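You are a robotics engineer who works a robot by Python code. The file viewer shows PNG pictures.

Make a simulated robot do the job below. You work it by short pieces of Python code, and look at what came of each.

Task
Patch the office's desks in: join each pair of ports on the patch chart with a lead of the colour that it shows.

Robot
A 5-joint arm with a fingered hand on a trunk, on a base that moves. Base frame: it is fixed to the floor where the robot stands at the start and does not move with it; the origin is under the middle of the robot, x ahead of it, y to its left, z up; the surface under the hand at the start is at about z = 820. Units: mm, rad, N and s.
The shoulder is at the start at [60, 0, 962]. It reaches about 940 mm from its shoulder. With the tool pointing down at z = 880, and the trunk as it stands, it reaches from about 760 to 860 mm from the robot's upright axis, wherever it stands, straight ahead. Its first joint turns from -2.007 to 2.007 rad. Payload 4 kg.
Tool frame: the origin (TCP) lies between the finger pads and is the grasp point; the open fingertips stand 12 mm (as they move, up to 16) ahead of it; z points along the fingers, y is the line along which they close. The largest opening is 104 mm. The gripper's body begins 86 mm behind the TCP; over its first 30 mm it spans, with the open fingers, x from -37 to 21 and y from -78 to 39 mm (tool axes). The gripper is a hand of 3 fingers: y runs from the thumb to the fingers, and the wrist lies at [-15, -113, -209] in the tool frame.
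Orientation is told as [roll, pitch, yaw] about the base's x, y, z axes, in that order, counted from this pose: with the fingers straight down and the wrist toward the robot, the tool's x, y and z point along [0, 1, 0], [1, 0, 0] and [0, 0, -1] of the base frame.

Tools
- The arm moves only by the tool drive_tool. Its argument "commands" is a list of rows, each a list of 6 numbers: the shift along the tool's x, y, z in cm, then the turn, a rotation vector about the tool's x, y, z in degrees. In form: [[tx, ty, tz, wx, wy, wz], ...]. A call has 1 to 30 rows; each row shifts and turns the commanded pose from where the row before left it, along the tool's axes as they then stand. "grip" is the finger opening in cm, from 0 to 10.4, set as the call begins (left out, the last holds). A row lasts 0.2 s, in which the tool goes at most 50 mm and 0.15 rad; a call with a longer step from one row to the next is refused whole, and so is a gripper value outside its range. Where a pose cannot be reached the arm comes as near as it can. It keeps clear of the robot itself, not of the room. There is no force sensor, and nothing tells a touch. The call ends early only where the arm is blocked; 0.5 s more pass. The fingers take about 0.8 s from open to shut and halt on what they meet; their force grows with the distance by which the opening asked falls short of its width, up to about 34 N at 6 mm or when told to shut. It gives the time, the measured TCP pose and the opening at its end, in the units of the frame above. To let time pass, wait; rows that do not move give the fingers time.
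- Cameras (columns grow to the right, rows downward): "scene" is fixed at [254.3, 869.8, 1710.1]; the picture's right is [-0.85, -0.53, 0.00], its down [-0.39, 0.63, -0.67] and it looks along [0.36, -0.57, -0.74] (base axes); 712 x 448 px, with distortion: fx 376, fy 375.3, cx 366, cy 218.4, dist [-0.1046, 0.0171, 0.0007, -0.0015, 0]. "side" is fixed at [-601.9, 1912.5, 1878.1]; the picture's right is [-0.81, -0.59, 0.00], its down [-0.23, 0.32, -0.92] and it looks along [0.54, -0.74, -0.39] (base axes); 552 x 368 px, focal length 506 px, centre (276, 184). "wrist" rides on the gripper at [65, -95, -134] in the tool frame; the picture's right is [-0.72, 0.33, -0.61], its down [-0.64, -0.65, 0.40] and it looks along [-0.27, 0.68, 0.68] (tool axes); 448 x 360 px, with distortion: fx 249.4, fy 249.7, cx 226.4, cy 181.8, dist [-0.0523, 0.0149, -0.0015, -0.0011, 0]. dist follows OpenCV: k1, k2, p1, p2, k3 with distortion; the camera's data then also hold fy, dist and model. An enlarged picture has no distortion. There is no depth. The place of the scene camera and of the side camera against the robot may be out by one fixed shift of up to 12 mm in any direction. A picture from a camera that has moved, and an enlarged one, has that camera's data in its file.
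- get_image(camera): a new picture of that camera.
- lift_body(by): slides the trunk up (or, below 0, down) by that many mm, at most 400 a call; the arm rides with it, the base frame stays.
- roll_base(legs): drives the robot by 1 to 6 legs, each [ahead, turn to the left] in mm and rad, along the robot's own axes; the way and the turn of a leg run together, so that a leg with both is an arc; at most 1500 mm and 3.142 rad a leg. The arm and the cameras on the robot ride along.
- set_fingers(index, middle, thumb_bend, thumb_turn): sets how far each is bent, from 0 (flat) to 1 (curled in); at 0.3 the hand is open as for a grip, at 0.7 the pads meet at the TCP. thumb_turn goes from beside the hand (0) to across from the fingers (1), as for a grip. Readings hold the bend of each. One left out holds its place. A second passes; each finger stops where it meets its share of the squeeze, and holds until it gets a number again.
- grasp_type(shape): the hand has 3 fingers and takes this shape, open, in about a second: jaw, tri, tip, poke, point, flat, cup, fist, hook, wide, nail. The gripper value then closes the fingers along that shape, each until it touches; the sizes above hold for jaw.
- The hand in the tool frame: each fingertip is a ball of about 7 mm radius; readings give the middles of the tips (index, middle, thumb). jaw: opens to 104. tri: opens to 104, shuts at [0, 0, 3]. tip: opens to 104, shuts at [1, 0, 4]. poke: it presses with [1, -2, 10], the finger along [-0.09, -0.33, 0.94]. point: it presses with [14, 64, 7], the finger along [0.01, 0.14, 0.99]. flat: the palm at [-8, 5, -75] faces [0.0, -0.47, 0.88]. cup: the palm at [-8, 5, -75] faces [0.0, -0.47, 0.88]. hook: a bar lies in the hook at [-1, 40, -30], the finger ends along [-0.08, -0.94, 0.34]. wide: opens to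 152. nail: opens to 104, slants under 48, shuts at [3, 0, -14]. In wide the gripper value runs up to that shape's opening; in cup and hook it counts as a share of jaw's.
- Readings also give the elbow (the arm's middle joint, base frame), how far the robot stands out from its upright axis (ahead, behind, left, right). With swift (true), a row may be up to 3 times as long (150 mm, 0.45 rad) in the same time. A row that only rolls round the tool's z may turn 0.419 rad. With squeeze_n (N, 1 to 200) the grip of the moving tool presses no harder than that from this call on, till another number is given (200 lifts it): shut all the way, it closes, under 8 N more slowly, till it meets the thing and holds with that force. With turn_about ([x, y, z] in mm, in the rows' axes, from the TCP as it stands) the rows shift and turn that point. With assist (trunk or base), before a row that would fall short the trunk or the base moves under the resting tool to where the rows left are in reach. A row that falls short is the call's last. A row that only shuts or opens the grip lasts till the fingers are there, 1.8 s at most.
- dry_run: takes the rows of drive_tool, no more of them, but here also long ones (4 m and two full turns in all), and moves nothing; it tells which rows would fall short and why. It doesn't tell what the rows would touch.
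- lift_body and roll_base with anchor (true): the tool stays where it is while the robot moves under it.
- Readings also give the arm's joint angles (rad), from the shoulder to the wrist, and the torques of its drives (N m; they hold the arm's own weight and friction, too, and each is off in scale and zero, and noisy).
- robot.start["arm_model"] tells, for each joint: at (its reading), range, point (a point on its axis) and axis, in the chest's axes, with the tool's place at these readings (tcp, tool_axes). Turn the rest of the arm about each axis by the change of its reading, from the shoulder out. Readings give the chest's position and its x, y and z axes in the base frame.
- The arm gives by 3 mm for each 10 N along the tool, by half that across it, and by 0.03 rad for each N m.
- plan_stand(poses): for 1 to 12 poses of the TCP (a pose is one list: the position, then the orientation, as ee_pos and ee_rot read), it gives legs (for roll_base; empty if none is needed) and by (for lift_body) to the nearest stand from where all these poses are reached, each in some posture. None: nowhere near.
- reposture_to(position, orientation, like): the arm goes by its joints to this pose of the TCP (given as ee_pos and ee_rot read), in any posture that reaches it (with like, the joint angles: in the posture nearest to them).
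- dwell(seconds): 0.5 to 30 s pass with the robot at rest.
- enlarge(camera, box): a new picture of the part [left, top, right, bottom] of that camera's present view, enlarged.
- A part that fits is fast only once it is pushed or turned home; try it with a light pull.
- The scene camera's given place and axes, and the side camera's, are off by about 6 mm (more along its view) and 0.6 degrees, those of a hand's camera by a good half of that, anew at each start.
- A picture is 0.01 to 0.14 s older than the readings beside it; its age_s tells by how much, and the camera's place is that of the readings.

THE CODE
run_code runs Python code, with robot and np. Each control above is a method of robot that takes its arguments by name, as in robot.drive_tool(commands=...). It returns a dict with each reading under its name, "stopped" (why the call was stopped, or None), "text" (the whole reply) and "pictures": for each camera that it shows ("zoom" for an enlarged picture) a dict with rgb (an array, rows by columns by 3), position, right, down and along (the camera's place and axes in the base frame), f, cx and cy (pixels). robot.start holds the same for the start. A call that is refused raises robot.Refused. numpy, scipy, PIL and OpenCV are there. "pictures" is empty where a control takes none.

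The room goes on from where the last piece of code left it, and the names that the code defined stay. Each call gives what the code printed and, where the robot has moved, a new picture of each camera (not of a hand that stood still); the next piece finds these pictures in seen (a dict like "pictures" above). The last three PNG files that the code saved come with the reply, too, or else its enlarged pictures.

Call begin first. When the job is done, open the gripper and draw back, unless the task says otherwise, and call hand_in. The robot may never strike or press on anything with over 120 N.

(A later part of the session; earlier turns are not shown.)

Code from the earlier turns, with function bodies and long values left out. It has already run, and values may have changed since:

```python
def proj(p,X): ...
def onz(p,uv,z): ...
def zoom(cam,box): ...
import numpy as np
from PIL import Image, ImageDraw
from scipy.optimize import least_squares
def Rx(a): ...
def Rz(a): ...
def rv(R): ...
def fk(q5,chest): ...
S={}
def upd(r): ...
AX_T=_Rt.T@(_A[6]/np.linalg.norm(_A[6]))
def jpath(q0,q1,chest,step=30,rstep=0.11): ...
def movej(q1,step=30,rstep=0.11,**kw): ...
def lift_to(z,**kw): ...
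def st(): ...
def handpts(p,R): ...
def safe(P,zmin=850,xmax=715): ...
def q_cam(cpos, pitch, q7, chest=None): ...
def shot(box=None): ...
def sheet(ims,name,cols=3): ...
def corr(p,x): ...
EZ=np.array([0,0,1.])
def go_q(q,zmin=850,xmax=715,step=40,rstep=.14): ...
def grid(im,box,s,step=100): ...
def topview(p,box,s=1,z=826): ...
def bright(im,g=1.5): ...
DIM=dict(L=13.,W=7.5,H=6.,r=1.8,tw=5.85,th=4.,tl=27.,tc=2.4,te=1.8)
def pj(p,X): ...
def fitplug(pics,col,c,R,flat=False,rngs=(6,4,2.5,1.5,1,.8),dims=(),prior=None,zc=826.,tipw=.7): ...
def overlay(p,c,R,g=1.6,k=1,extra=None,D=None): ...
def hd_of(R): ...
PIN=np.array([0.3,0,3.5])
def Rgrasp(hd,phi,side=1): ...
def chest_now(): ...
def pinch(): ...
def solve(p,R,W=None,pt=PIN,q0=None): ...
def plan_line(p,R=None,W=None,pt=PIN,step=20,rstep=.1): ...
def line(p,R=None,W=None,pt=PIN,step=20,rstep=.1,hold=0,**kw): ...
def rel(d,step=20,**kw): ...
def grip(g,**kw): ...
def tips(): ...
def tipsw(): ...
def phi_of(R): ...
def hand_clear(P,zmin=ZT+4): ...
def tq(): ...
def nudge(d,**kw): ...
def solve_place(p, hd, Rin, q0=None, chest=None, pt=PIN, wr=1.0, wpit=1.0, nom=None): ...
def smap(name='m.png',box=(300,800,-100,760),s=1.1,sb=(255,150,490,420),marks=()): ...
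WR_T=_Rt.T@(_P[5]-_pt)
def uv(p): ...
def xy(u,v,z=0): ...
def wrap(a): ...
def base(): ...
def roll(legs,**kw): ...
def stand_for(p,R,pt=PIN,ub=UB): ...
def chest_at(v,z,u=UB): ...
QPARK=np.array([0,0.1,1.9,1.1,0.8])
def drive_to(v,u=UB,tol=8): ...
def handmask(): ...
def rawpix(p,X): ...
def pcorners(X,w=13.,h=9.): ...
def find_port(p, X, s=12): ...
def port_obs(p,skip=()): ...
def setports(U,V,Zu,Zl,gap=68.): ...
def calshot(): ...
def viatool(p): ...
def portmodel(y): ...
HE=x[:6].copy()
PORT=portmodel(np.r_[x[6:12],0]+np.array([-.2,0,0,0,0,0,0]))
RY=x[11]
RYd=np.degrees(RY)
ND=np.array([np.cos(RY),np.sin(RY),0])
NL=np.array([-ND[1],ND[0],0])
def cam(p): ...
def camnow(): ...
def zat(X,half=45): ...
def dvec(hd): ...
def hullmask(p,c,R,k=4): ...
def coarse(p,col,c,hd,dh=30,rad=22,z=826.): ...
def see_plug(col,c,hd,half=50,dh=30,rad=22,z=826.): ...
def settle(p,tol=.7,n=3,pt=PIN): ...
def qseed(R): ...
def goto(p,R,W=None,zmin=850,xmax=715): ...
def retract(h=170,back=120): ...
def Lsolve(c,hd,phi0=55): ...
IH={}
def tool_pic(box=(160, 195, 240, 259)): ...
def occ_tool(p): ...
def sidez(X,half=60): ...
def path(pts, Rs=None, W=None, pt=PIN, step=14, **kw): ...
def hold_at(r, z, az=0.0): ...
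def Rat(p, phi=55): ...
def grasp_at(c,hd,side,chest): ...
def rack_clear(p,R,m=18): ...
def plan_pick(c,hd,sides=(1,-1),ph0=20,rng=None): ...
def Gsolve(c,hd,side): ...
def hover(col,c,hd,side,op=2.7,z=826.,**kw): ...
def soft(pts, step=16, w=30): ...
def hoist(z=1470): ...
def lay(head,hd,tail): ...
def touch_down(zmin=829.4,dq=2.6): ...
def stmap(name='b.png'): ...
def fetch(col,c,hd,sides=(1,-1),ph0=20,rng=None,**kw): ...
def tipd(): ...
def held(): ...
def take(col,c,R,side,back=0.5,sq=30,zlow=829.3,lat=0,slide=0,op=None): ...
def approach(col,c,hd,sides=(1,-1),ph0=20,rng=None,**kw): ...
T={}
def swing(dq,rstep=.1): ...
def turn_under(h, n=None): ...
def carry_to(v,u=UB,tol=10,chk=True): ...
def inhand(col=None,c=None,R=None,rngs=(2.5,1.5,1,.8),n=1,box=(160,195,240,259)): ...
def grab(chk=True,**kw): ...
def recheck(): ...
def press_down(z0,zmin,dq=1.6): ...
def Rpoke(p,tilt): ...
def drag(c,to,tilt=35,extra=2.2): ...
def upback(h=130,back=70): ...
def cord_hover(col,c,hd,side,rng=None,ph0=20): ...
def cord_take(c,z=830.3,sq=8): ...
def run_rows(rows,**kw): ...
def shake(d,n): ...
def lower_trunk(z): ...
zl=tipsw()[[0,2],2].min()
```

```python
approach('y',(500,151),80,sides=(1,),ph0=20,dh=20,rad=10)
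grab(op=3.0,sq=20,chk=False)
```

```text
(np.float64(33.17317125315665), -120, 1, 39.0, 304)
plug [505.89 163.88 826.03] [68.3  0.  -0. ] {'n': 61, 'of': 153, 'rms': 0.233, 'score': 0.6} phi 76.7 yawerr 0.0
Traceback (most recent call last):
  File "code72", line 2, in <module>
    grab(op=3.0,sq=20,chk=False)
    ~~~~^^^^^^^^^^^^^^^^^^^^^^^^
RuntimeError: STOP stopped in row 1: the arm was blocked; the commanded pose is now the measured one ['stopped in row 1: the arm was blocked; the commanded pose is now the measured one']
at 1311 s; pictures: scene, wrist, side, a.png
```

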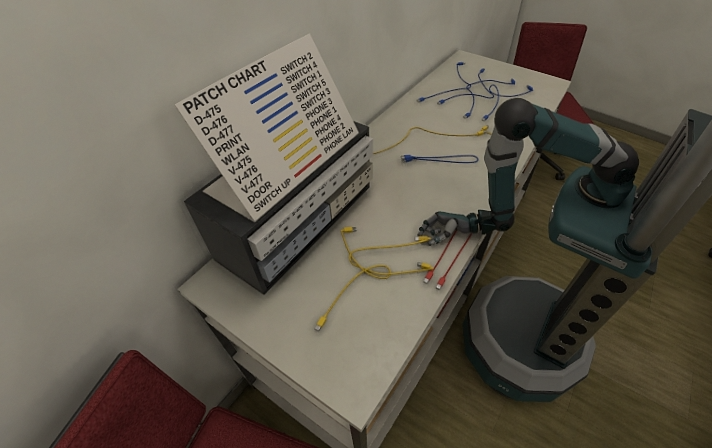

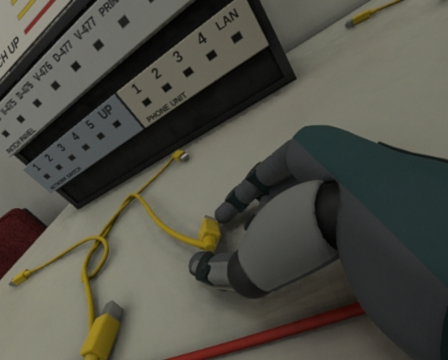

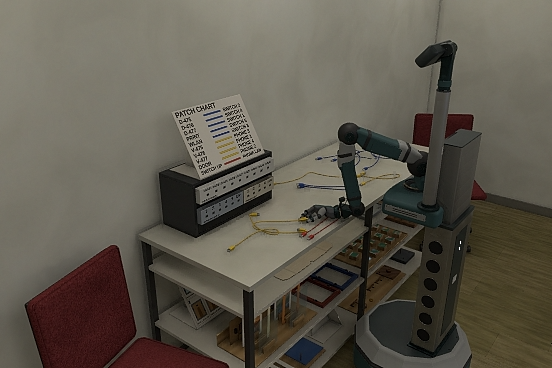

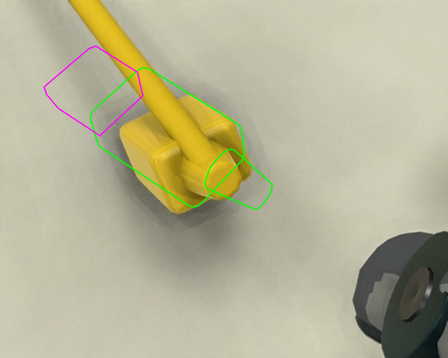

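```python
st();print(tq(),handpts(S['p'],S['R'])[:,2])
rel([0,0,40],step=10);print(tq())
lib=r'''
_take=take
def take(col,c,R,side,**kw):
    B,ph,ye=Gsolve(c,hd_of(R),side);lo,hi=(-30,62) if side==1 else (-55,42)
    assert lo<=ph<=hi and abs(ye)<3,('tilt out of range',ph,ye)
    assert rack_clear(np.r_[c[:2],829],B,8),'rack'
    return _take(col,c,R,side,**kw)
'''
open('lib10.py','a').write(lib);exec(lib)
upback(150,100);go_q(QPARK,zmin=880)
z=smap('a.png',box=(380,780,0,640),s=1.2,sb=(300,160,470,350))
```

```text
p [497.7 169.  832.6] e [1.297, 0.014, -0.353] q [-0.599, 1.072, 2.327, -1.602, 1.415] chest [39.0, -122.1, 1098.5, -0.041] open 25.3 t 1311.0
[ -0.06 -15.71  -2.26  -0.72  -0.09] [829.36 830.07 830.8  852.94 820.21 854.2  831.1  877.46 826.43 825.11 880.94 823.47 952.19 951.7  927.59 939.76 876.25]
[ -0.49 -15.36  -2.38  -0.83  -0.12]
Traceback (most recent call last):
  File "code73", line 12, in <module>
    upback(150,100);go_q(QPARK,zmin=880)
    ~~~~~~^^^^^^^^^
AssertionError: ('unreachable', array([ 415.09,  117.75, 1022.07]), array([ 8.08,  6.11, -2.81]), array([-0.69,  0.95,  2.56, -2.  ,  2.74]))
at 1312 s; pictures: scene, wrist, side
```

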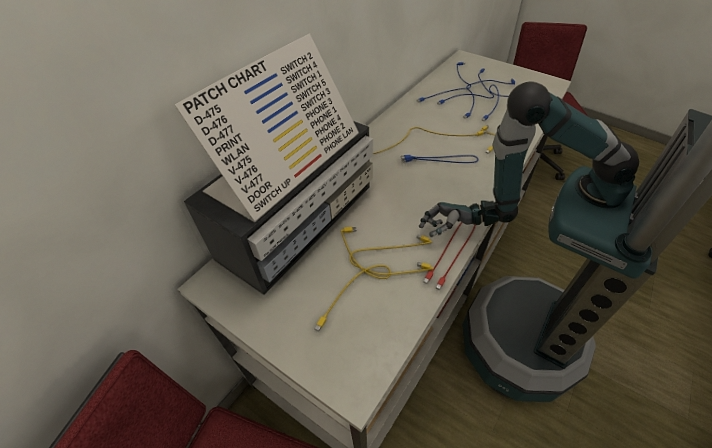

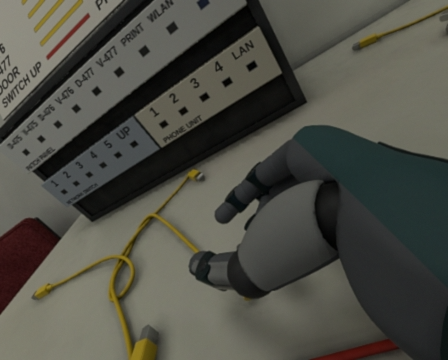

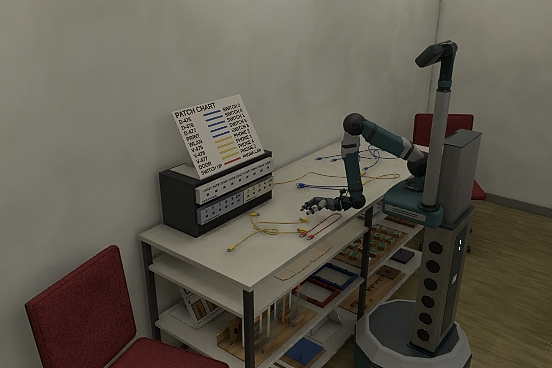

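```python
lib=r'''
def park():
    if np.abs(S['q']-QPARK).max()<.05: return
    z=pinch()[2]
    if z<960:
        soft([pinch()+EZ*min(30,960-z)],step=12);p=pinch();u=p@ND
        soft([np.r_[(p-ND*max(0,u-640))[:2],max(p[2],985)]],step=30,w=10)
    go_q(QPARK,zmin=880,xmax=728)
'''
open('lib10.py','a').write(lib);exec(lib)
park()
z=smap('a.png',box=(380,780,0,640),s=1.2,sb=(300,160,470,350))
```

```text
at 1318 s; pictures: scene, wrist, side, a.png
```

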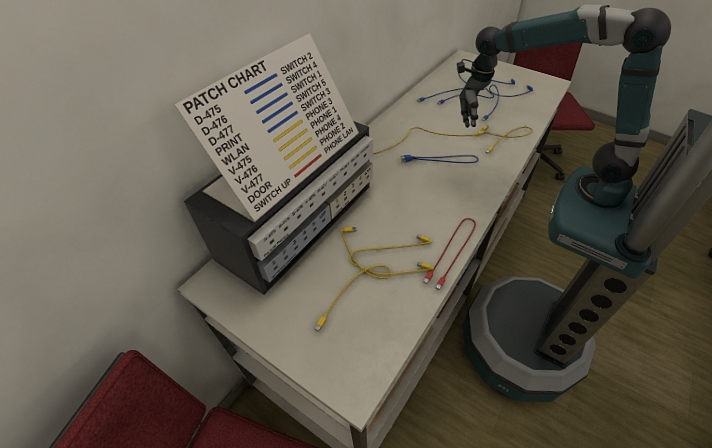

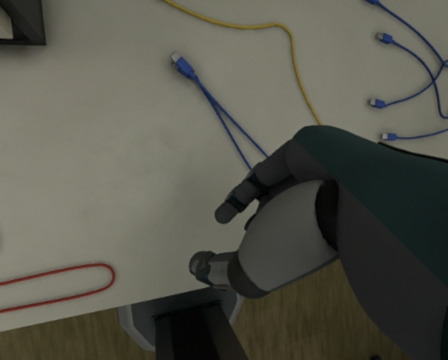

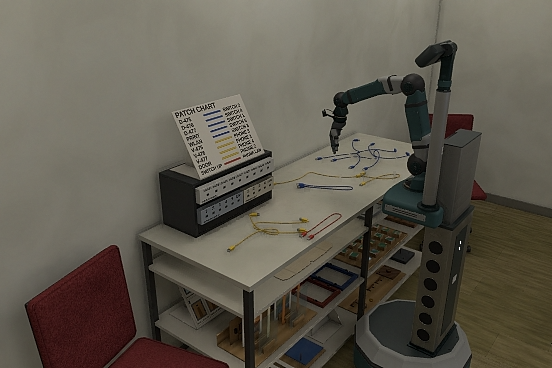

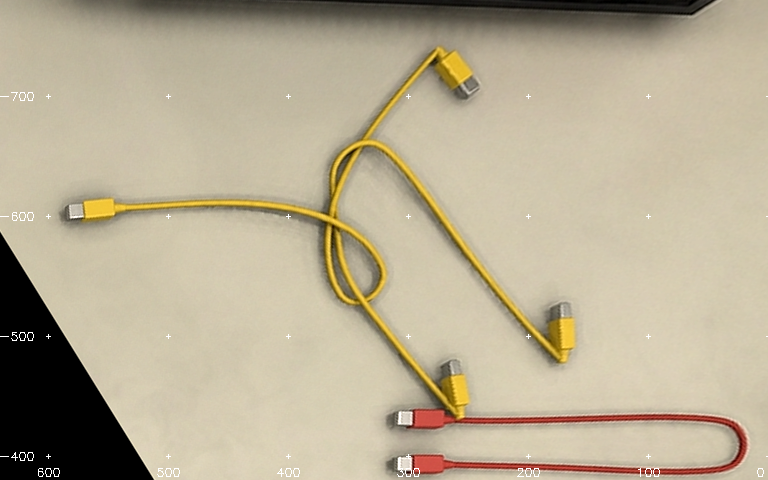

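```python
src=open('lib10.py').read();a=src.index('def plan_pick(');b=src.index('def Gsolve')
pp=src[a:b].replace('300<dist<655','345<dist<660');open('lib10.py','a').write('\n'+pp);exec(pp)
lib=r'''
def approach(col,c,hd,sides=(1,-1),ph0=20,rng=None,**kw):
    c=np.array([c[0],c[1],826.]);pl=plan_pick(c,hd,sides,ph0,rng);print(pl)
    if abs(pl[1]-base()[1])>12:
        park();lift_to(1100);drive_to(pl[1],tol=12)
    c,R,inf,im,ph=hover(col,c,hd,pl[2],**kw);sheet([im],'a.png')
    T.update(col=col,c=c,R=R,inf=inf,im=im,side=pl[2],ph=ph)
'''
open('lib10.py','a').write(lib);exec(lib)
approach('y',(503,172),3,sides=(1,),ph0=35,dh=15,rad=10)
grab(op=2.1,lat=-1,back=-3,slide=15,sq=20)
```

```text
(np.float64(25.609512273735483), 560, 1, 35.0, 364)
plug [500.38 171.73 825.93] [ 1.4 -0.  -0.1] {'n': 116, 'of': 159, 'rms': 0.232, 'score': 0.86} phi 37.4 yawerr 0.0
touch [829.4, 2.7] phi 37.7 tips 22.3
{'n': 16, 'of': 155, 'rms': 0.078, 'yaw': 0.1, 'phi': 41.0, 'roll': 0.1, 'pinch': [5.7, -0.0, 2.1], 'tips': 22.3}
at 1349 s; pictures: scene, wrist, side, a.png
```

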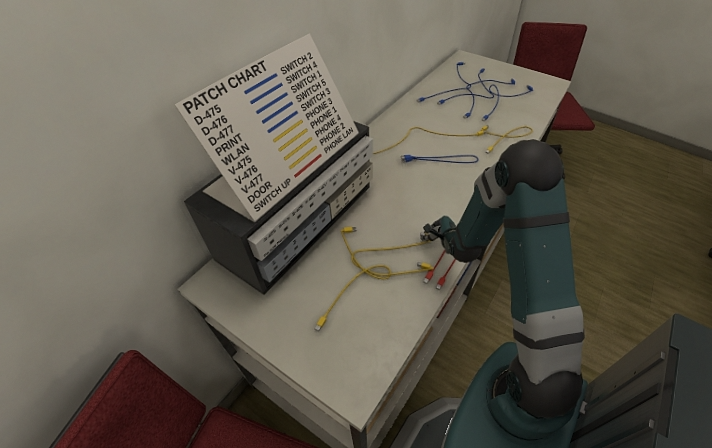

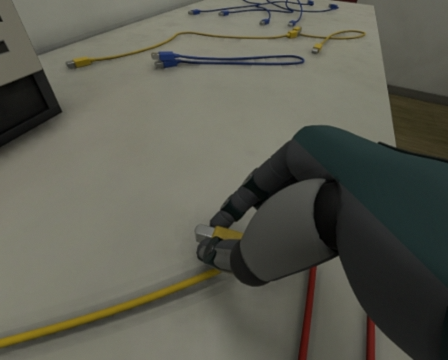

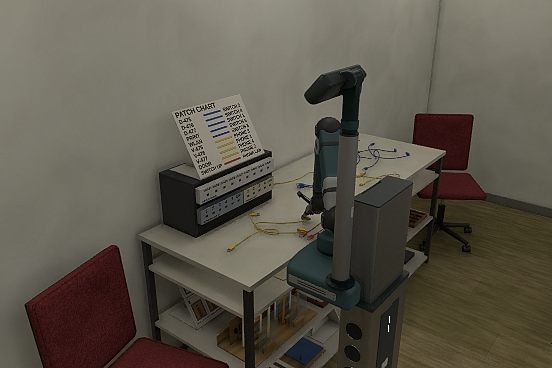

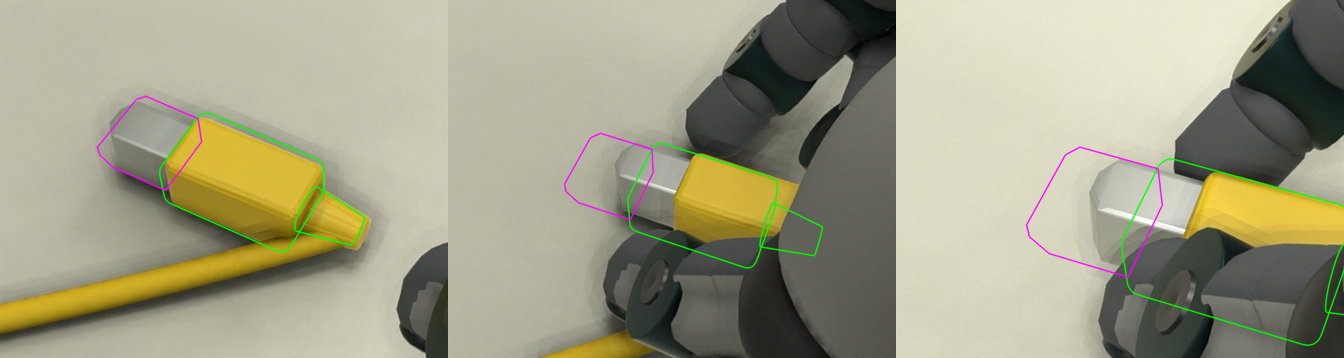

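```python
soft([[530,200,930],[600,300,1020],[650,430,990],[670,540,900],[670,570,850]],step=14);print(tipd())
grip(2.8);park()
z=smap('a.png',box=(380,780,100,700),s=1.2,sb=(280,200,450,370))
```

```text
22.8
at 1365 s; pictures: scene, wrist, side, a.png
```

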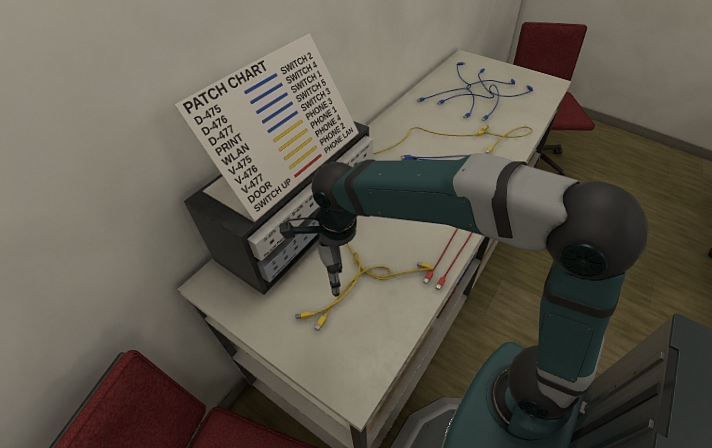

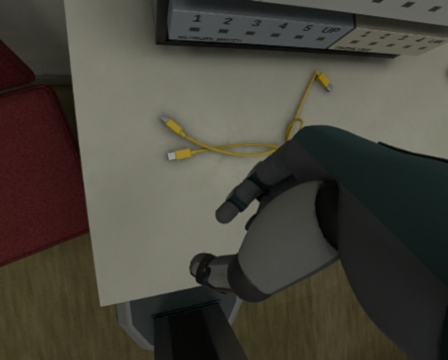

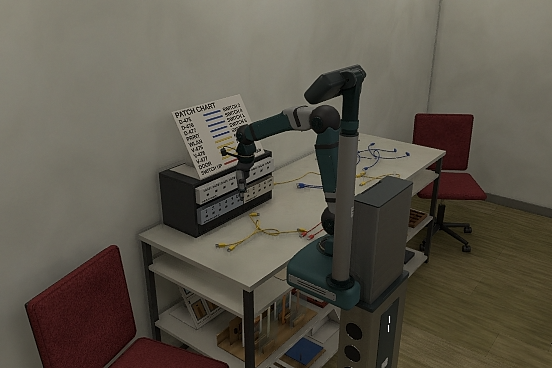

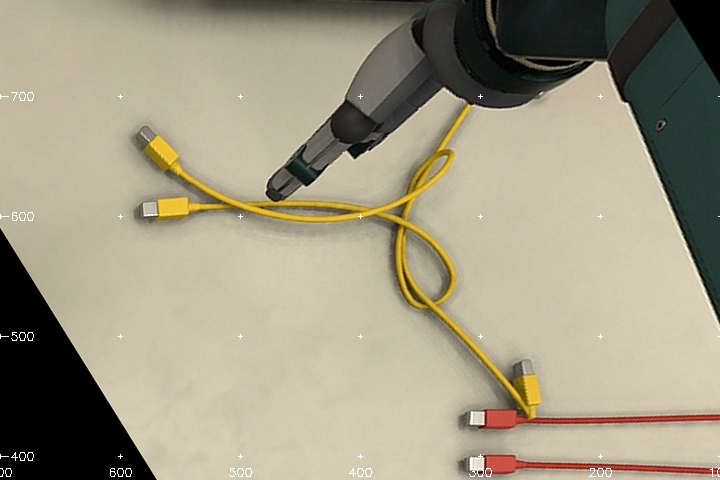

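```python
approach('y',(607,556),90,sides=(1,),ph0=58,rng=(55,60),dh=15,rad=10)
grab(op=2.7,sq=30)
ims=[]
soft([[570,520,900],[540,440,1050]],step=14);ims.append(sidez([570,350,930],70))
soft([[540,350,1250]],step=14);ims.append(sidez([570,350,930],70));hoist(1470);ims.append(sidez([570,350,930],70))
sheet(ims,'b.png');print(recheck())
```

```text
(np.float64(25.385957667350585), -60, 1, 57.0, 585)
plug [606.18 556.15 826.44] [94.6 -0.1  0.1] {'n': 151, 'of': 157, 'rms': 0.166, 'score': 0.91} phi 45.6 yawerr 0.0
touch [829.1, 2.2] phi 45.5 tips 29.1
{'n': 70, 'of': 151, 'rms': 0.073, 'yaw': 1.7, 'phi': 46.3, 'roll': -0.0, 'pinch': [2.1, -0.3, 1.7], 'tips': 24.7}
{'n': 72, 'of': 155, 'rms': 0.132, 'yaw': -2.8, 'phi': 40.9, 'roll': -0.6, 'pinch': [1.6, -1.1, 1.1], 'tips': 25.5}
True
at 1408 s; pictures: scene, wrist, side, a.png, b.png, c.png
```

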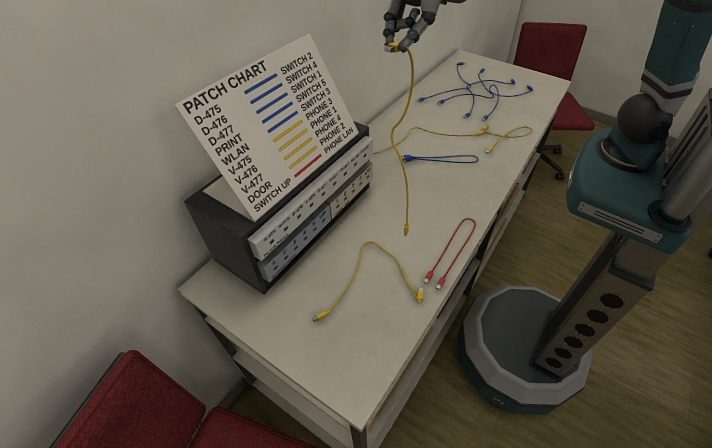

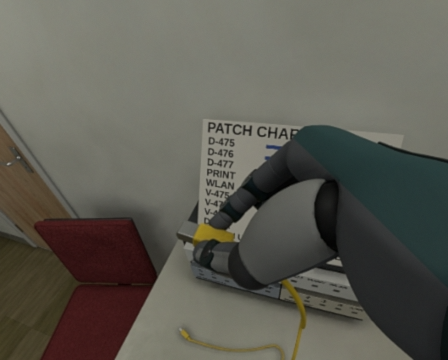

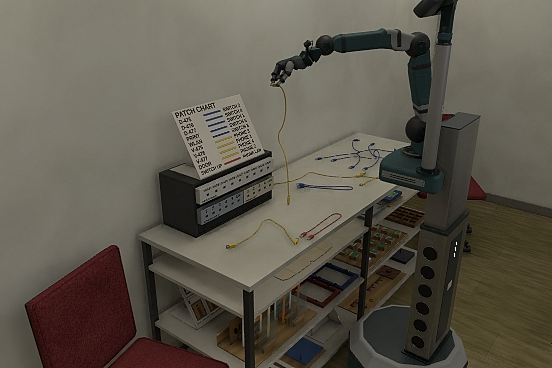

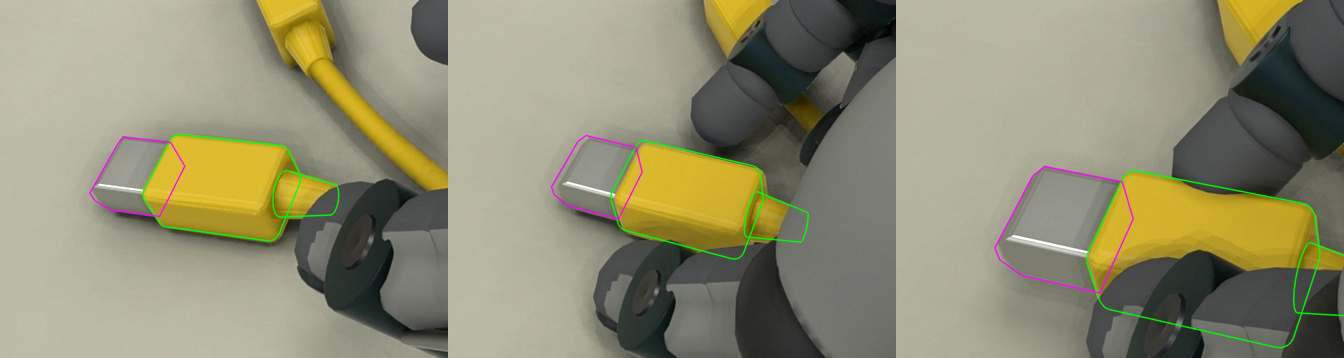

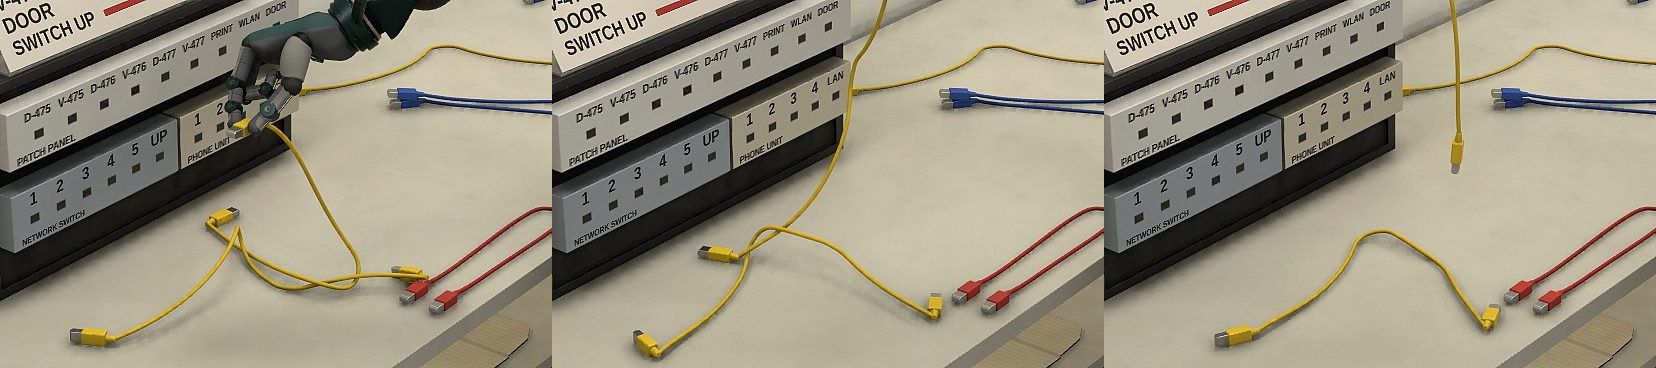

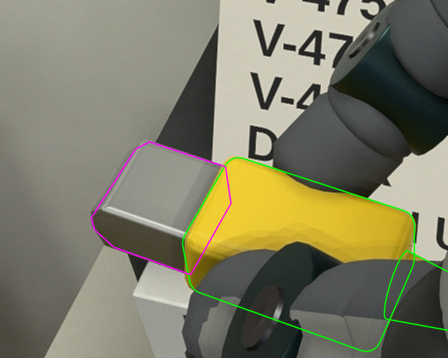

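```python
lib=r'''
def head_for(c,v,phi=58):
    ch=chest_at(v,1060);sh=ch[:3]+60*ND;h=0.
    for _ in range(12):
        R=Rgrasp(h,phi);w=np.r_[c[:2],829]-R@PIN+R@WR_T;a=R@AX_T;h+=np.degrees(wrap(np.arctan2(w[1]-sh[1],w[0]-sh[0])-np.arctan2(a[1],a[0])))*.7
    return h,np.hypot(*(w-sh)[:2])
def vport(n,phi=57,yaw=0): return stand_for(PORT[n]-ND*13,Rgrasp(RYd-yaw,phi))[0]
def lay_here(head,hd,tail,mid=None):
    head=np.r_[head[:2],833.];tail=np.r_[tail[:2],0.];Rin=IH['R']
    ch=S['chest'].copy();ch[2]=1130;q,e,err,B=solve_place(head,hd,Rin,chest=ch);print('place',e,err);assert err<3
    sh=ch[:3]+60*dvec(np.degrees(ch[3]));az=lambda p:np.arctan2(p[1]-sh[1],p[0]-sh[0]);Rf=lambda p:Rz(az(p)-az(head))@B
    d=dvec(hd);mid=head-d*200 if mid is None else np.r_[mid[:2],0];P=lambda t,z:np.r_[((1-t)**2*tail+2*t*(1-t)*mid+t*t*head)[:2],z]
    p=P(.02,1450);q1,ep,er=solve(p,Rf(p),np.eye(3)*30,q0=np.r_[-wrap(az(p)-ch[3]),.6,1.2,q[1]+q[2]+q[3]-1.8,q[4]]);assert np.linalg.norm(ep)<3
    qs,PP=jpath(S['q'],q1,S['chest']);assert min(a[2] for a,_ in PP)>1380 and safe(PP),'swing'
    movej(q1,step=18,rstep=.09);upd(robot.dwell(seconds=1.5));assert held()
    pts=[P(.08,1380),P(.2,1290)];path(pts,[Rf(p) for p in pts],np.eye(3)*30);lift_to(1130)
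    pts=[P(.42,1040),P(.65,920),P(.85,865),P(1,848)];path(pts,[Rf(p) for p in pts],np.eye(3)*30)
    zl=tipsw()[[0,2],2].min();rel([0,0,833-zl],step=5)
    lg=touch_down(zmin=pinch()[2]-3.2);grip(2.4);rel([0,0,30],step=10)
'''
open('lib10.py','a').write(lib);exec(lib)
v=vport('P4');head=np.array([650,120.]);h,dist=head_for(head,v);print(v,h,dist)
lay_here(head,h,np.array([450,-220.]),mid=np.array([450,130.]))
park();z=smap('a.png',box=(350,780,-330,640),s=1.,sb=(300,130,500,350))
```

```text
678.831575988012 -8.35539057190739 541.07307888209
place [-8.3 27.5 47.1] 0.21530179196243698
at 1444 s; pictures: scene, wrist, side, a.png
```

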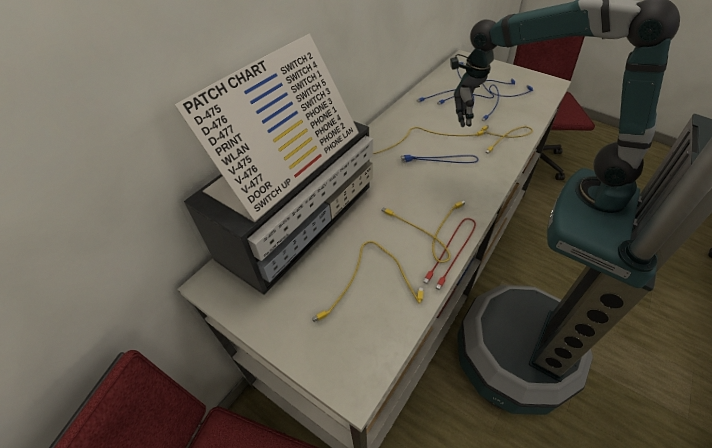

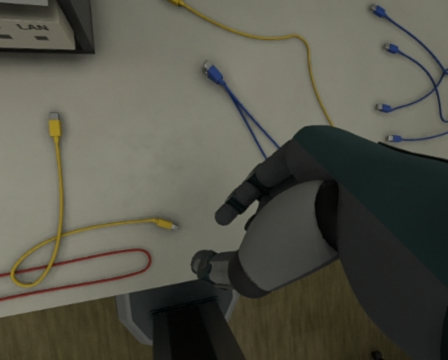

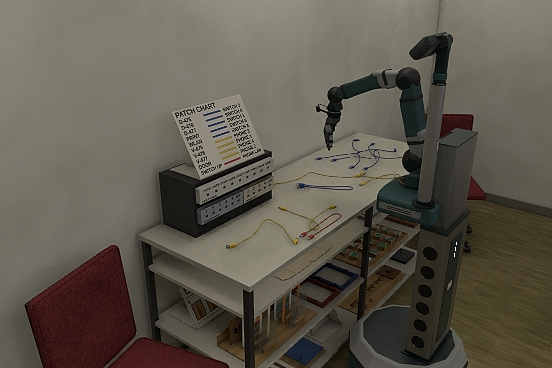

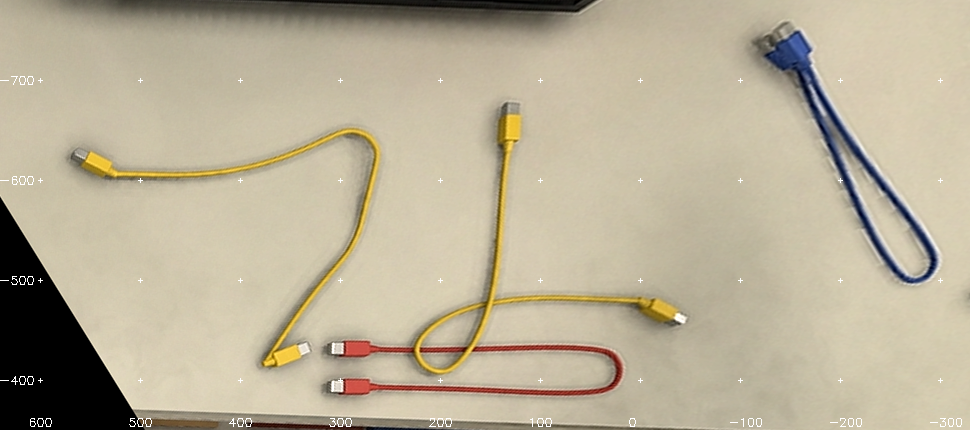

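```python
lib=r'''
def see_plug(col,c,hd,half=50,dh=30,rad=22,z=826.):
    p=zat([c[0],c[1],z],half);s,h,c=coarse(p,col,c,hd,dh,rad,z)
    c1,R1,i1=fitplug([p],col,c,Rz(np.radians(h)),flat=1,rngs=(3,2,1.5,1),zc=z)
    pr=lambda cc,RR:np.array([cc[2]-z-1.7,RR[2,0]*40,RR[2,2]*40])
    c2,R2,i2=fitplug([p],col,onz(p,pj(p,c),z+1.7),Rz(np.radians(h))@Rx(np.pi/2),rngs=(3,2,1.5,1),prior=pr)
    q=lambda i:(i['rms']**2*i['n']+.09*(i['of']-i['n']))/i['of']
    side=q(i2)<q(i1);c,R,inf=(c2,R2,i2) if side else (c1,R1,i1)
    inf.update(score=round(float(s),2),onside=bool(side),q=(round(q(i1),3),round(q(i2),3)))
    return c,R,inf,overlay(p,c,R)
'''
open('lib10.py','a').write(lib);exec(lib)
def Lapproach(col,c,hd,phi=58,tol=14,**kw):
    c=np.array([c[0],c[1],826.])
    for it in range(3):
        v,dist,az=stand_for(c,Rgrasp(hd,phi));assert dist<675 and -1000<v<1120,(v,dist)
        if abs(v-base()[1])>(tol if it==0 else 0): park();lift_to(1080);drive_to(v,tol=6)
        c,R,inf,im,ph=hover(col,c,hd,1,**kw);hd=hd_of(R);sheet([im],'a.png');T.update(col=col,c=c,R=R,inf=inf,im=im,side=1,ph=ph)
        if inf['onside'] or inf['score']<.55 or inf['rms']>.3 or phi-4<ph<62: break
Lapproach('y',(652,130),-2,dh=15,rad=12)
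```

```text
plug [649.3  129.64 826.41] [-3.7 -0.2  0.1] {'n': 148, 'of': 152, 'rms': 0.14, 'score': 0.9, 'onside': False, 'q': (0.021, 0.06)} phi 63.6 yawerr -0.0
plug [648.13 129.46 826.35] [-3.9 -0.1  0.1] {'n': 152, 'of': 152, 'rms': 0.126, 'score': 0.94, 'onside': False, 'q': (0.016, 0.064)} phi 58.3 yawerr 0.0
at 1491 s; pictures: scene, wrist, side, a.png
```

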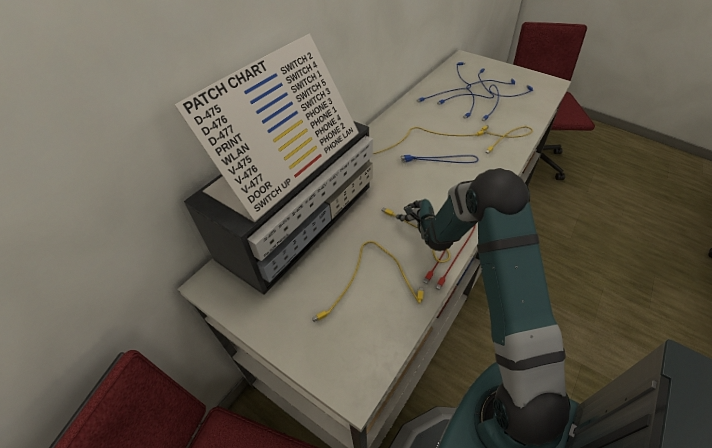

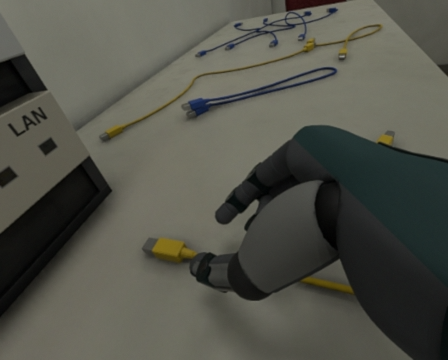

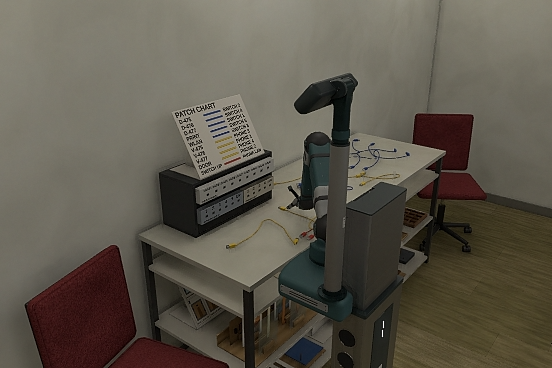

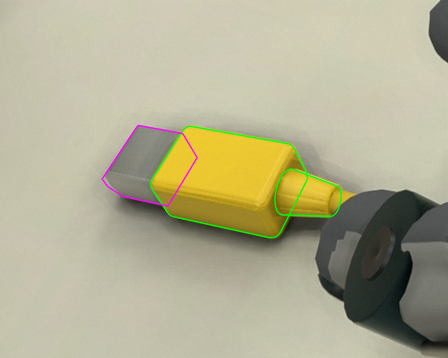

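```python
lib=r'''
RR=Rz(RY);WI=np.diag([200,110,300.])@RR.T
def tipT(): return IH['c']+IH['R']@np.array([DIM['tl'],0,0])
def Rwant(): return RR@IH['R'].T
def ang_err(): return np.round(np.degrees(RR.T@rv(S['R']@IH['R']@RR.T)),1)   # roll, pitch, yaw of the plug against the port
def vneed(n): return stand_for(PORT[n],Rwant(),pt=tipT())
OFF={'d':np.zeros(3)}
def tip_err(n): return RR.T@(S['p']+S['R']@tipT()-PORT[n]-OFF['d'])
def to_gap(n,g,lat=0,dz=0,step=12):
    return line(PORT[n]+OFF['d']-ND*g+NL*lat+EZ*dz,Rwant(),WI,pt=tipT(),step=step)
def rack_fix(n,skip=()):
    # where the rack is, as seen from the present tool reading
    u=proj(camnow(),PORT[n]);u=np.clip(u,[70,56],[378,304]);z=shot([u[0]-70,u[1]-56,u[0]+70,u[1]+56]);p=corr(viatool(z),HE)
    o=[a for a in port_obs(p,skip)];tg=[a for a in o if a[0]==n]
    if not o: return None,p,[]
    X=np.array([PORT[a[0]] for a in o]);U=np.array([a[1] for a in o]);w=np.array([3 if a[0]==n else 1 for a in o])[:,None]
    s=least_squares(lambda d:np.r_[(w*(pj(p,X+d)-U)/.6).ravel(),d/.6*np.array([1,.5,.5])],np.zeros(3))
    return s.x,p,[a[0] for a in o]
def measure(n,skip=(),ih=True):
    inf=im=None
    if ih: inf,im=inhand()
    d,p,seen_=rack_fix(n,skip)
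    if d is not None: OFF['d']=d
    e=tip_err(n);print(n,'tip',np.round(e,2),'ang',ang_err(),'off',np.round(RR.T@OFF['d'],1),seen_,inf and {k:inf[k] for k in('n','rms','yaw','phi','roll','pinch')})
    T['mi']=[i for i in (im,overlay(p,S['p']+S['R']@IH['c'],S['R']@IH['R'],extra=[pcorners(PORT[n]+OFF['d'])])) if i is not None]
    return e
'''
open('lib11.py','w').write(lib);exec(lib)
grab(op=2.7,sq=34,back=1)
print(vneed('P4'),base())
rel([0,0,50],step=12);to_gap('P4',45);measure('P4');print(vneed('P4'))
to_gap('P4',15,step=8);measure('P4');sheet(T['mi'],'b.png')
```

```text
touch [827.8, 0.3] phi 58.1 tips 24.1
{'n': 74, 'of': 148, 'rms': 0.075, 'yaw': 4.7, 'phi': 59.5, 'roll': 1.2, 'pinch': [-0.8, -0.2, 2.0], 'tips': 23.0}
(np.float64(721.3746368308439), np.float64(603.0150557138958), np.float64(-44.910373946933476)) [ 44.76 601.96   0.  ]
P4 tip [-44.87  -0.11   0.74] ang [ 1.6 -5.4  1.2] off [-0.  -0.  -1.6] ['P4', 'LAN'] {'n': 76, 'rms': 0.086, 'yaw': 3.5, 'phi': 58.9, 'roll': 0.3, 'pinch': [-0.6, -0.7, 1.7]}
(np.float64(701.1882112662747), np.float64(591.0754295616148), np.float64(-43.90592920188411))
P4 tip [-16.24   0.22  -1.03] ang [ 1.6 -3.6  2.4] off [ 0.2 -0.3  0.8] ['P4', 'LAN'] {'n': 63, 'rms': 0.093, 'yaw': 3.3, 'phi': 60.3, 'roll': -0.2, 'pinch': [-0.7, -0.6, 1.6]}
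at 1503 s; pictures: scene, wrist, side, a.png, b.png
```

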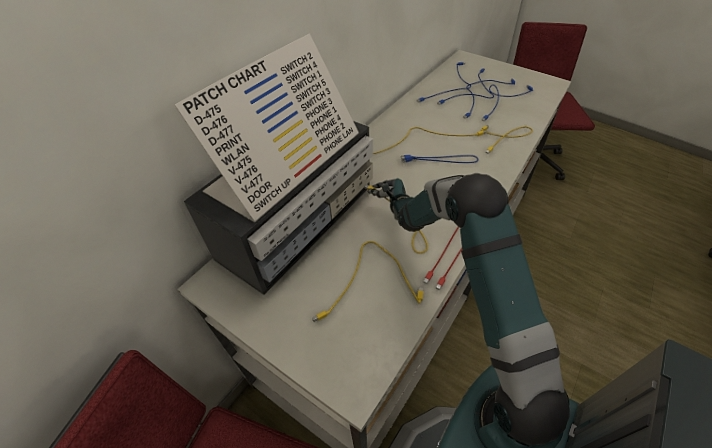

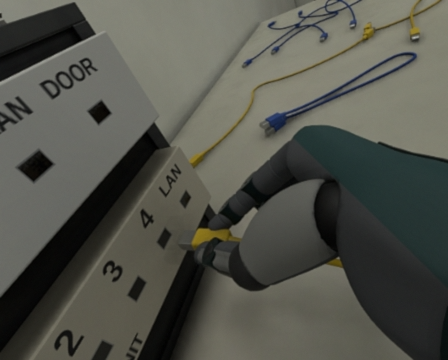

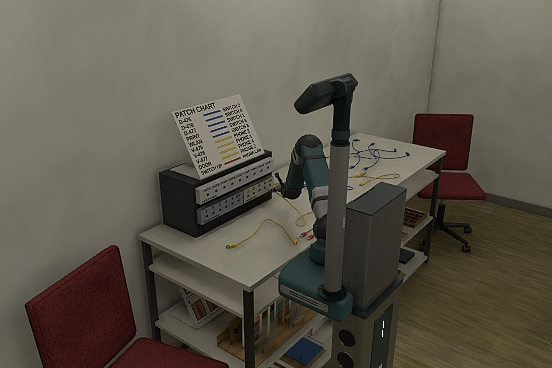

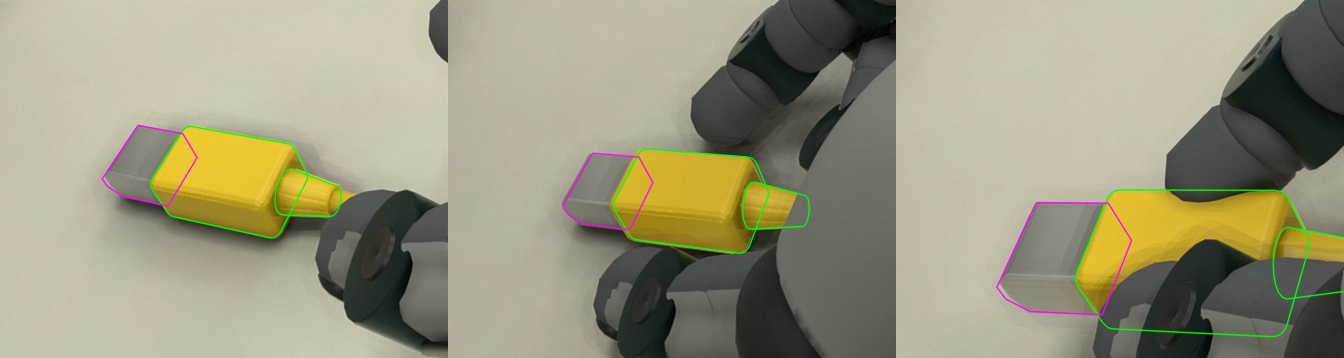

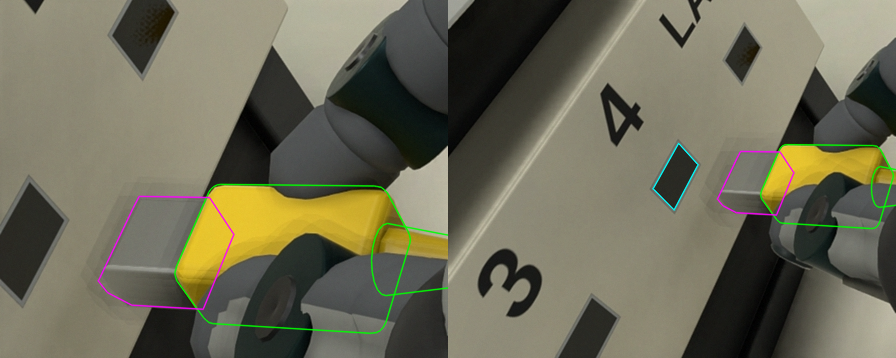

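```python
lib=r'''
def restand(n,hold=None,tol=15):
    v=vneed(n)[0]
    if abs(v-base()[1])<=tol: return
    p=pinch();soft([p-ND*max(0,p@ND-680),np.r_[(p-ND*(p@ND-585))[:2],max(p[2],950)] if hold is None else hold],step=20)
    print('stand',round(v),carry_to(v,tol=5))
'''
open('lib11.py','a').write(lib);exec(lib)
restand('P4');to_gap('P4',50,step=20);measure('P4');print(vneed('P4'))
to_gap('P4',15,step=8);measure('P4');to_gap('P4',15);measure('P4');to_gap('P4',4,step=4);measure('P4',skip=('P4',));sheet(T['mi'],'b.png');print(tq())
```

```text
stand 687 [ 42.04 687.12  -0.  ]
P4 tip [-52.24   4.13   2.84] ang [-0.2  3.6 -0.5] off [ 0.3 -0.8  0.3] ['P4', 'LAN'] {'n': 16, 'rms': 0.057, 'yaw': 3.8, 'phi': 61.2, 'roll': 0.9, 'pinch': [-1.8, -0.0, -0.3]}
(np.float64(698.3186364393425), np.float64(588.8112657676354), np.float64(-43.637553037048285))
P4 tip [-4.57 -6.45 -6.77] ang [ 2.  13.8 -4.9] off [ 1.   0.8 -0.6] ['P4', 'LAN'] {'n': 4, 'rms': 0.02, 'yaw': -2.3, 'phi': 74.6, 'roll': -1.3, 'pinch': [-19.4, 0.0, 1.8]}
numpy/_core/fromnumeric.py:3860: RuntimeWarning: Mean of empty slice.
  return _methods._mean(a, axis=axis, dtype=dtype,
numpy/_core/_methods.py:144: RuntimeWarning: invalid value encountered in scalar divide
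  ret = ret.dtype.type(ret / rcount)
P4 tip [-15.7    2.26   0.72] ang [-2.4  8.9 -3.8] off [ 0.3 -0.2 -0.2] ['P4', 'LAN'] {'n': 0, 'rms': nan, 'yaw': -0.0, 'phi': 74.7, 'roll': -0.0, 'pinch': [-19.9, 0.0, 2.2]}
P4 tip [ 4.   -2.24 -5.53] ang [ 0.3 11.2 -7.9] off [-0.1 -0.6  0.3] ['LAN'] {'n': 8, 'rms': 0.117, 'yaw': -5.5, 'phi': 79.9, 'roll': -2.5, 'pinch': [-28.6, 0.0, 2.0]}
[  0.21 -22.15  -8.17  -0.82  -0.11]
at 1532 s; pictures: scene, wrist, side, b.png
```

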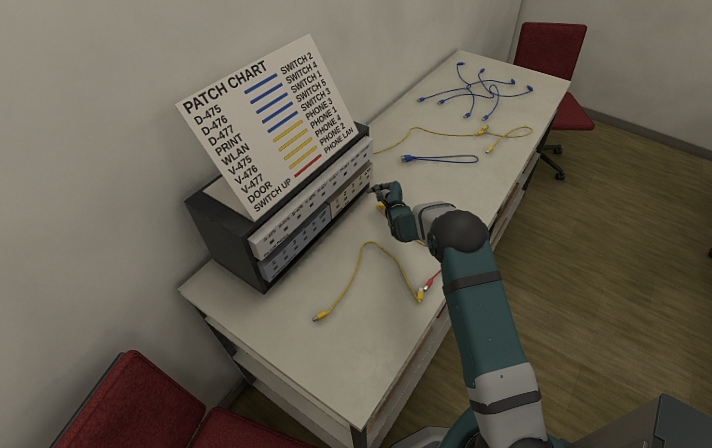

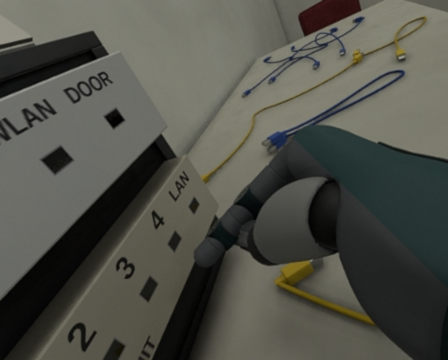

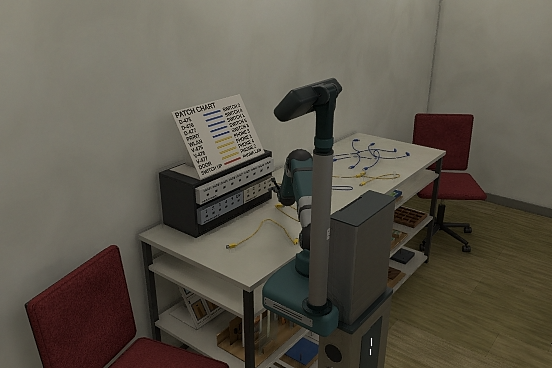

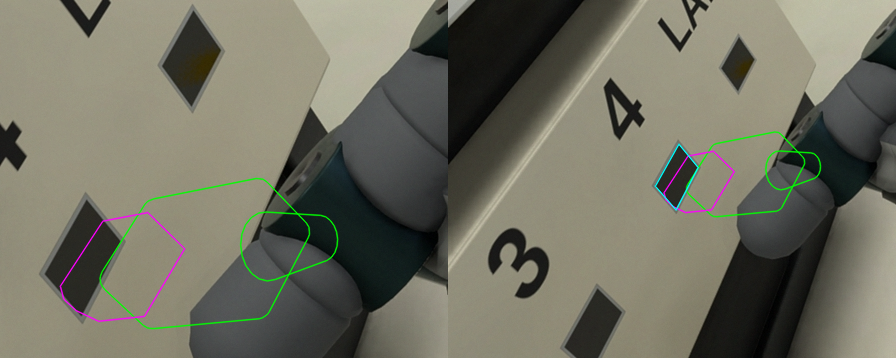

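```python
lib=r'''
def measure(n,skip=(),ih=True):
    assert held(),'lost'
    inf=im=None
    if ih:
        old=dict(IH);inf,im=inhand();T['mi']=[im]
        if inf['n']<40 or inf['rms']>.16 or np.abs(inf['pinch']).max()>6:
            IH.update(old);Image.fromarray(im).save('b.png');raise RuntimeError('poor fit %s'%inf)
    d,p,seen_=rack_fix(n,skip)
    if d is not None: OFF['d']=d
    e=tip_err(n);print(n,'tip',np.round(e,2),'ang',ang_err(),'off',np.round(RR.T@OFF['d'],1),seen_,inf and [inf[k] for k in('n','rms','yaw','phi','roll','pinch')])
    T['mi']=[i for i in (im,overlay(p,S['p']+S['R']@IH['c'],S['R']@IH['R'],extra=[pcorners(PORT[n]+OFF['d'])])) if i is not None]
    return e
def look_down(c,half=110,z=1120,name='a.png',s=2.2,q7=None):
    # top view of a spot from the wrist camera
    c=np.r_[c[:2],826.];sh=S['chest'][:3]+60*ND;az=np.arctan2(c[1]-sh[1],c[0]-sh[0]);r=np.hypot(*(c-sh)[:2])
    for back,pit in ((90,2.85),(150,2.7),(230,2.5),(300,2.35)):
        cp=np.r_[c[:2]-back*np.array([np.cos(az),np.sin(az)]),z];q,ok=q_cam(cp,pit,0.8 if q7 is None else q7)
        if ok and safe([fk(q,S['chest'])],900,715): break
    else: raise RuntimeError('no view')
    go_q(q,zmin=870,xmax=728);p=zat(c,half);box=(c[0]-90,c[0]+90,c[1]-110,c[1]+110)
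    Image.fromarray(grid(bright(topview(p,box,s)),box,s,50)).save(name);return p
'''
open('lib11.py','a').write(lib);exec(lib)
rel(-ND*40);grip(3.0);print(tips());park()
p=look_down([640,110])
```

```text
[[  0.5  21.3   4.1]
 [ -9.   -2.8 -47.6]
 [ -1.1 -21.9   2.8]]
at 1543 s; pictures: scene, wrist, side, a.png
```

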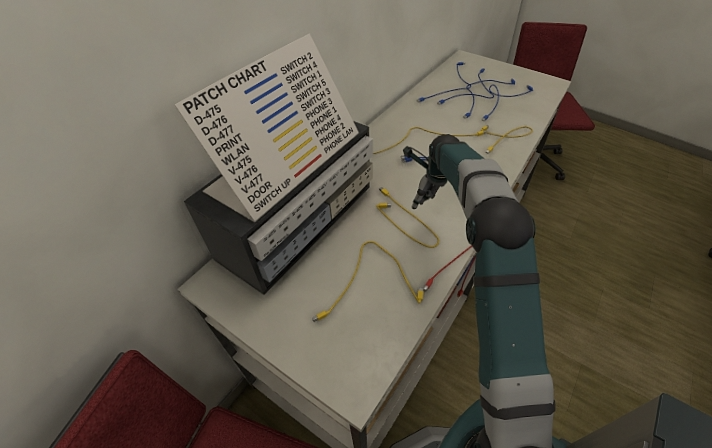

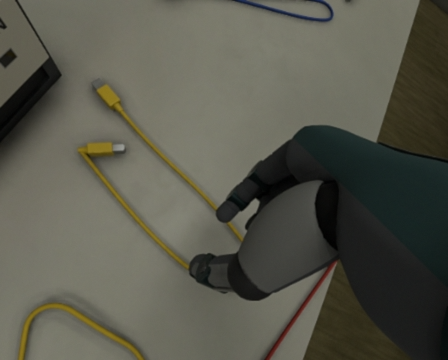

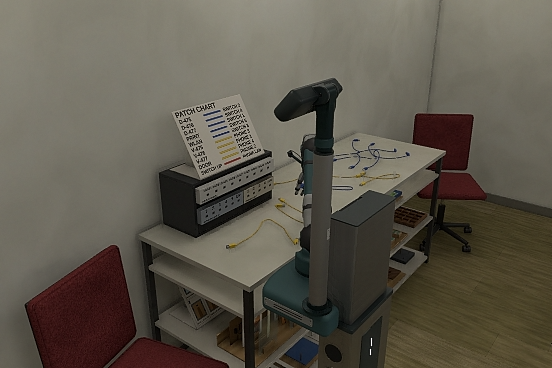

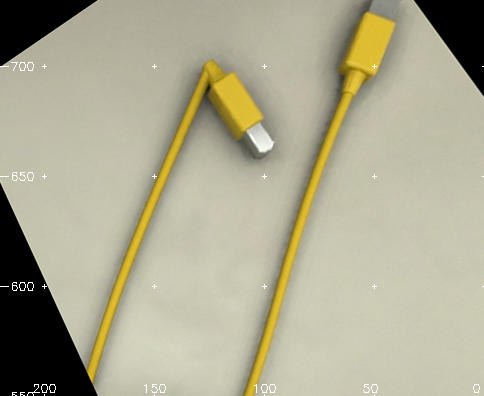

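```python
lib=r'''
def turn_plug(to,hd,lift=22,maxtilt=32,via=(),wr=1.):
    to=np.r_[to[:2],836.];q,e,err,B=solve_place(to,hd,IH['R'],wr=wr);print('place',e,round(err,1))
    assert err<2 and abs(e[2])<maxtilt and abs(e[1])<40 and abs(wrap(np.radians(e[0]-hd)))<.05
    assert rack_clear(to,B,10) and handpts(to-B@PIN,B)[3:,2].min()>829
    p=pinch();z=836+lift;p1=np.r_[p[:2],max(p[2],z)];rel(p1-p,step=10)
    for w in via: soft([w],step=14)
    q1,ep,er=solve(np.r_[to[:2],z+12],B,np.eye(3)*100,q0=q);qs,P=jpath(S['q'],q1,S['chest'])
    low=min(handpts(a,b)[:,2].min() for a,b in P)
    if low<835:
        rel([0,0,838-low],step=15);q1,ep,er=solve(np.r_[to[:2],z+12+838-low],B,np.eye(3)*100,q0=q);qs,P=jpath(S['q'],q1,S['chest'])
    assert safe(P,830,732),'swing'
    movej(q1,step=14,rstep=.08);line(np.r_[to[:2],846],B,step=10);assert held()
    zl=tipsw()[[0,2],2].min();rel([0,0,833-zl],step=5);touch_down(zmin=pinch()[2]-3.2);upd(robot.dwell(seconds=1));grip(2.3);rel([0,0,30],step=10)
'''
open('lib11.py','a').write(lib);exec(lib)
approach('y',(711,52),-22,sides=(-1,),ph0=-30,rng=(15,35),dh=15,rad=10)
assert not T['inf']['onside']
grab(op=2.7,sq=20)
h,dist=head_for([640,40],695,58);print(h,dist)
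turn_plug([640,40],h+8)
park();p=look_down([620,60])
```

```text
(np.float64(38.53350199548314), -340, -1, 31.0, 588)
Traceback (most recent call last):
  File "code83", line 17, in <module>
    approach('y',(711,52),-22,sides=(-1,),ph0=-30,rng=(15,35),dh=15,rad=10)
    ~~~~~~~~^^^^^^^^^^^^^^^^^^^^^^^^^^^^^^^^^^^^^^^^^^^^^^^^^^^^^^^^^^^^^^^
  File "code11", line 4, in go_q
    assert safe(P,zmin,xmax),'unsafe path'
           ~~~~^^^^^^^^^^^^^
AssertionError: unsafe path
at 1573 s; pictures: scene, wrist, side
```

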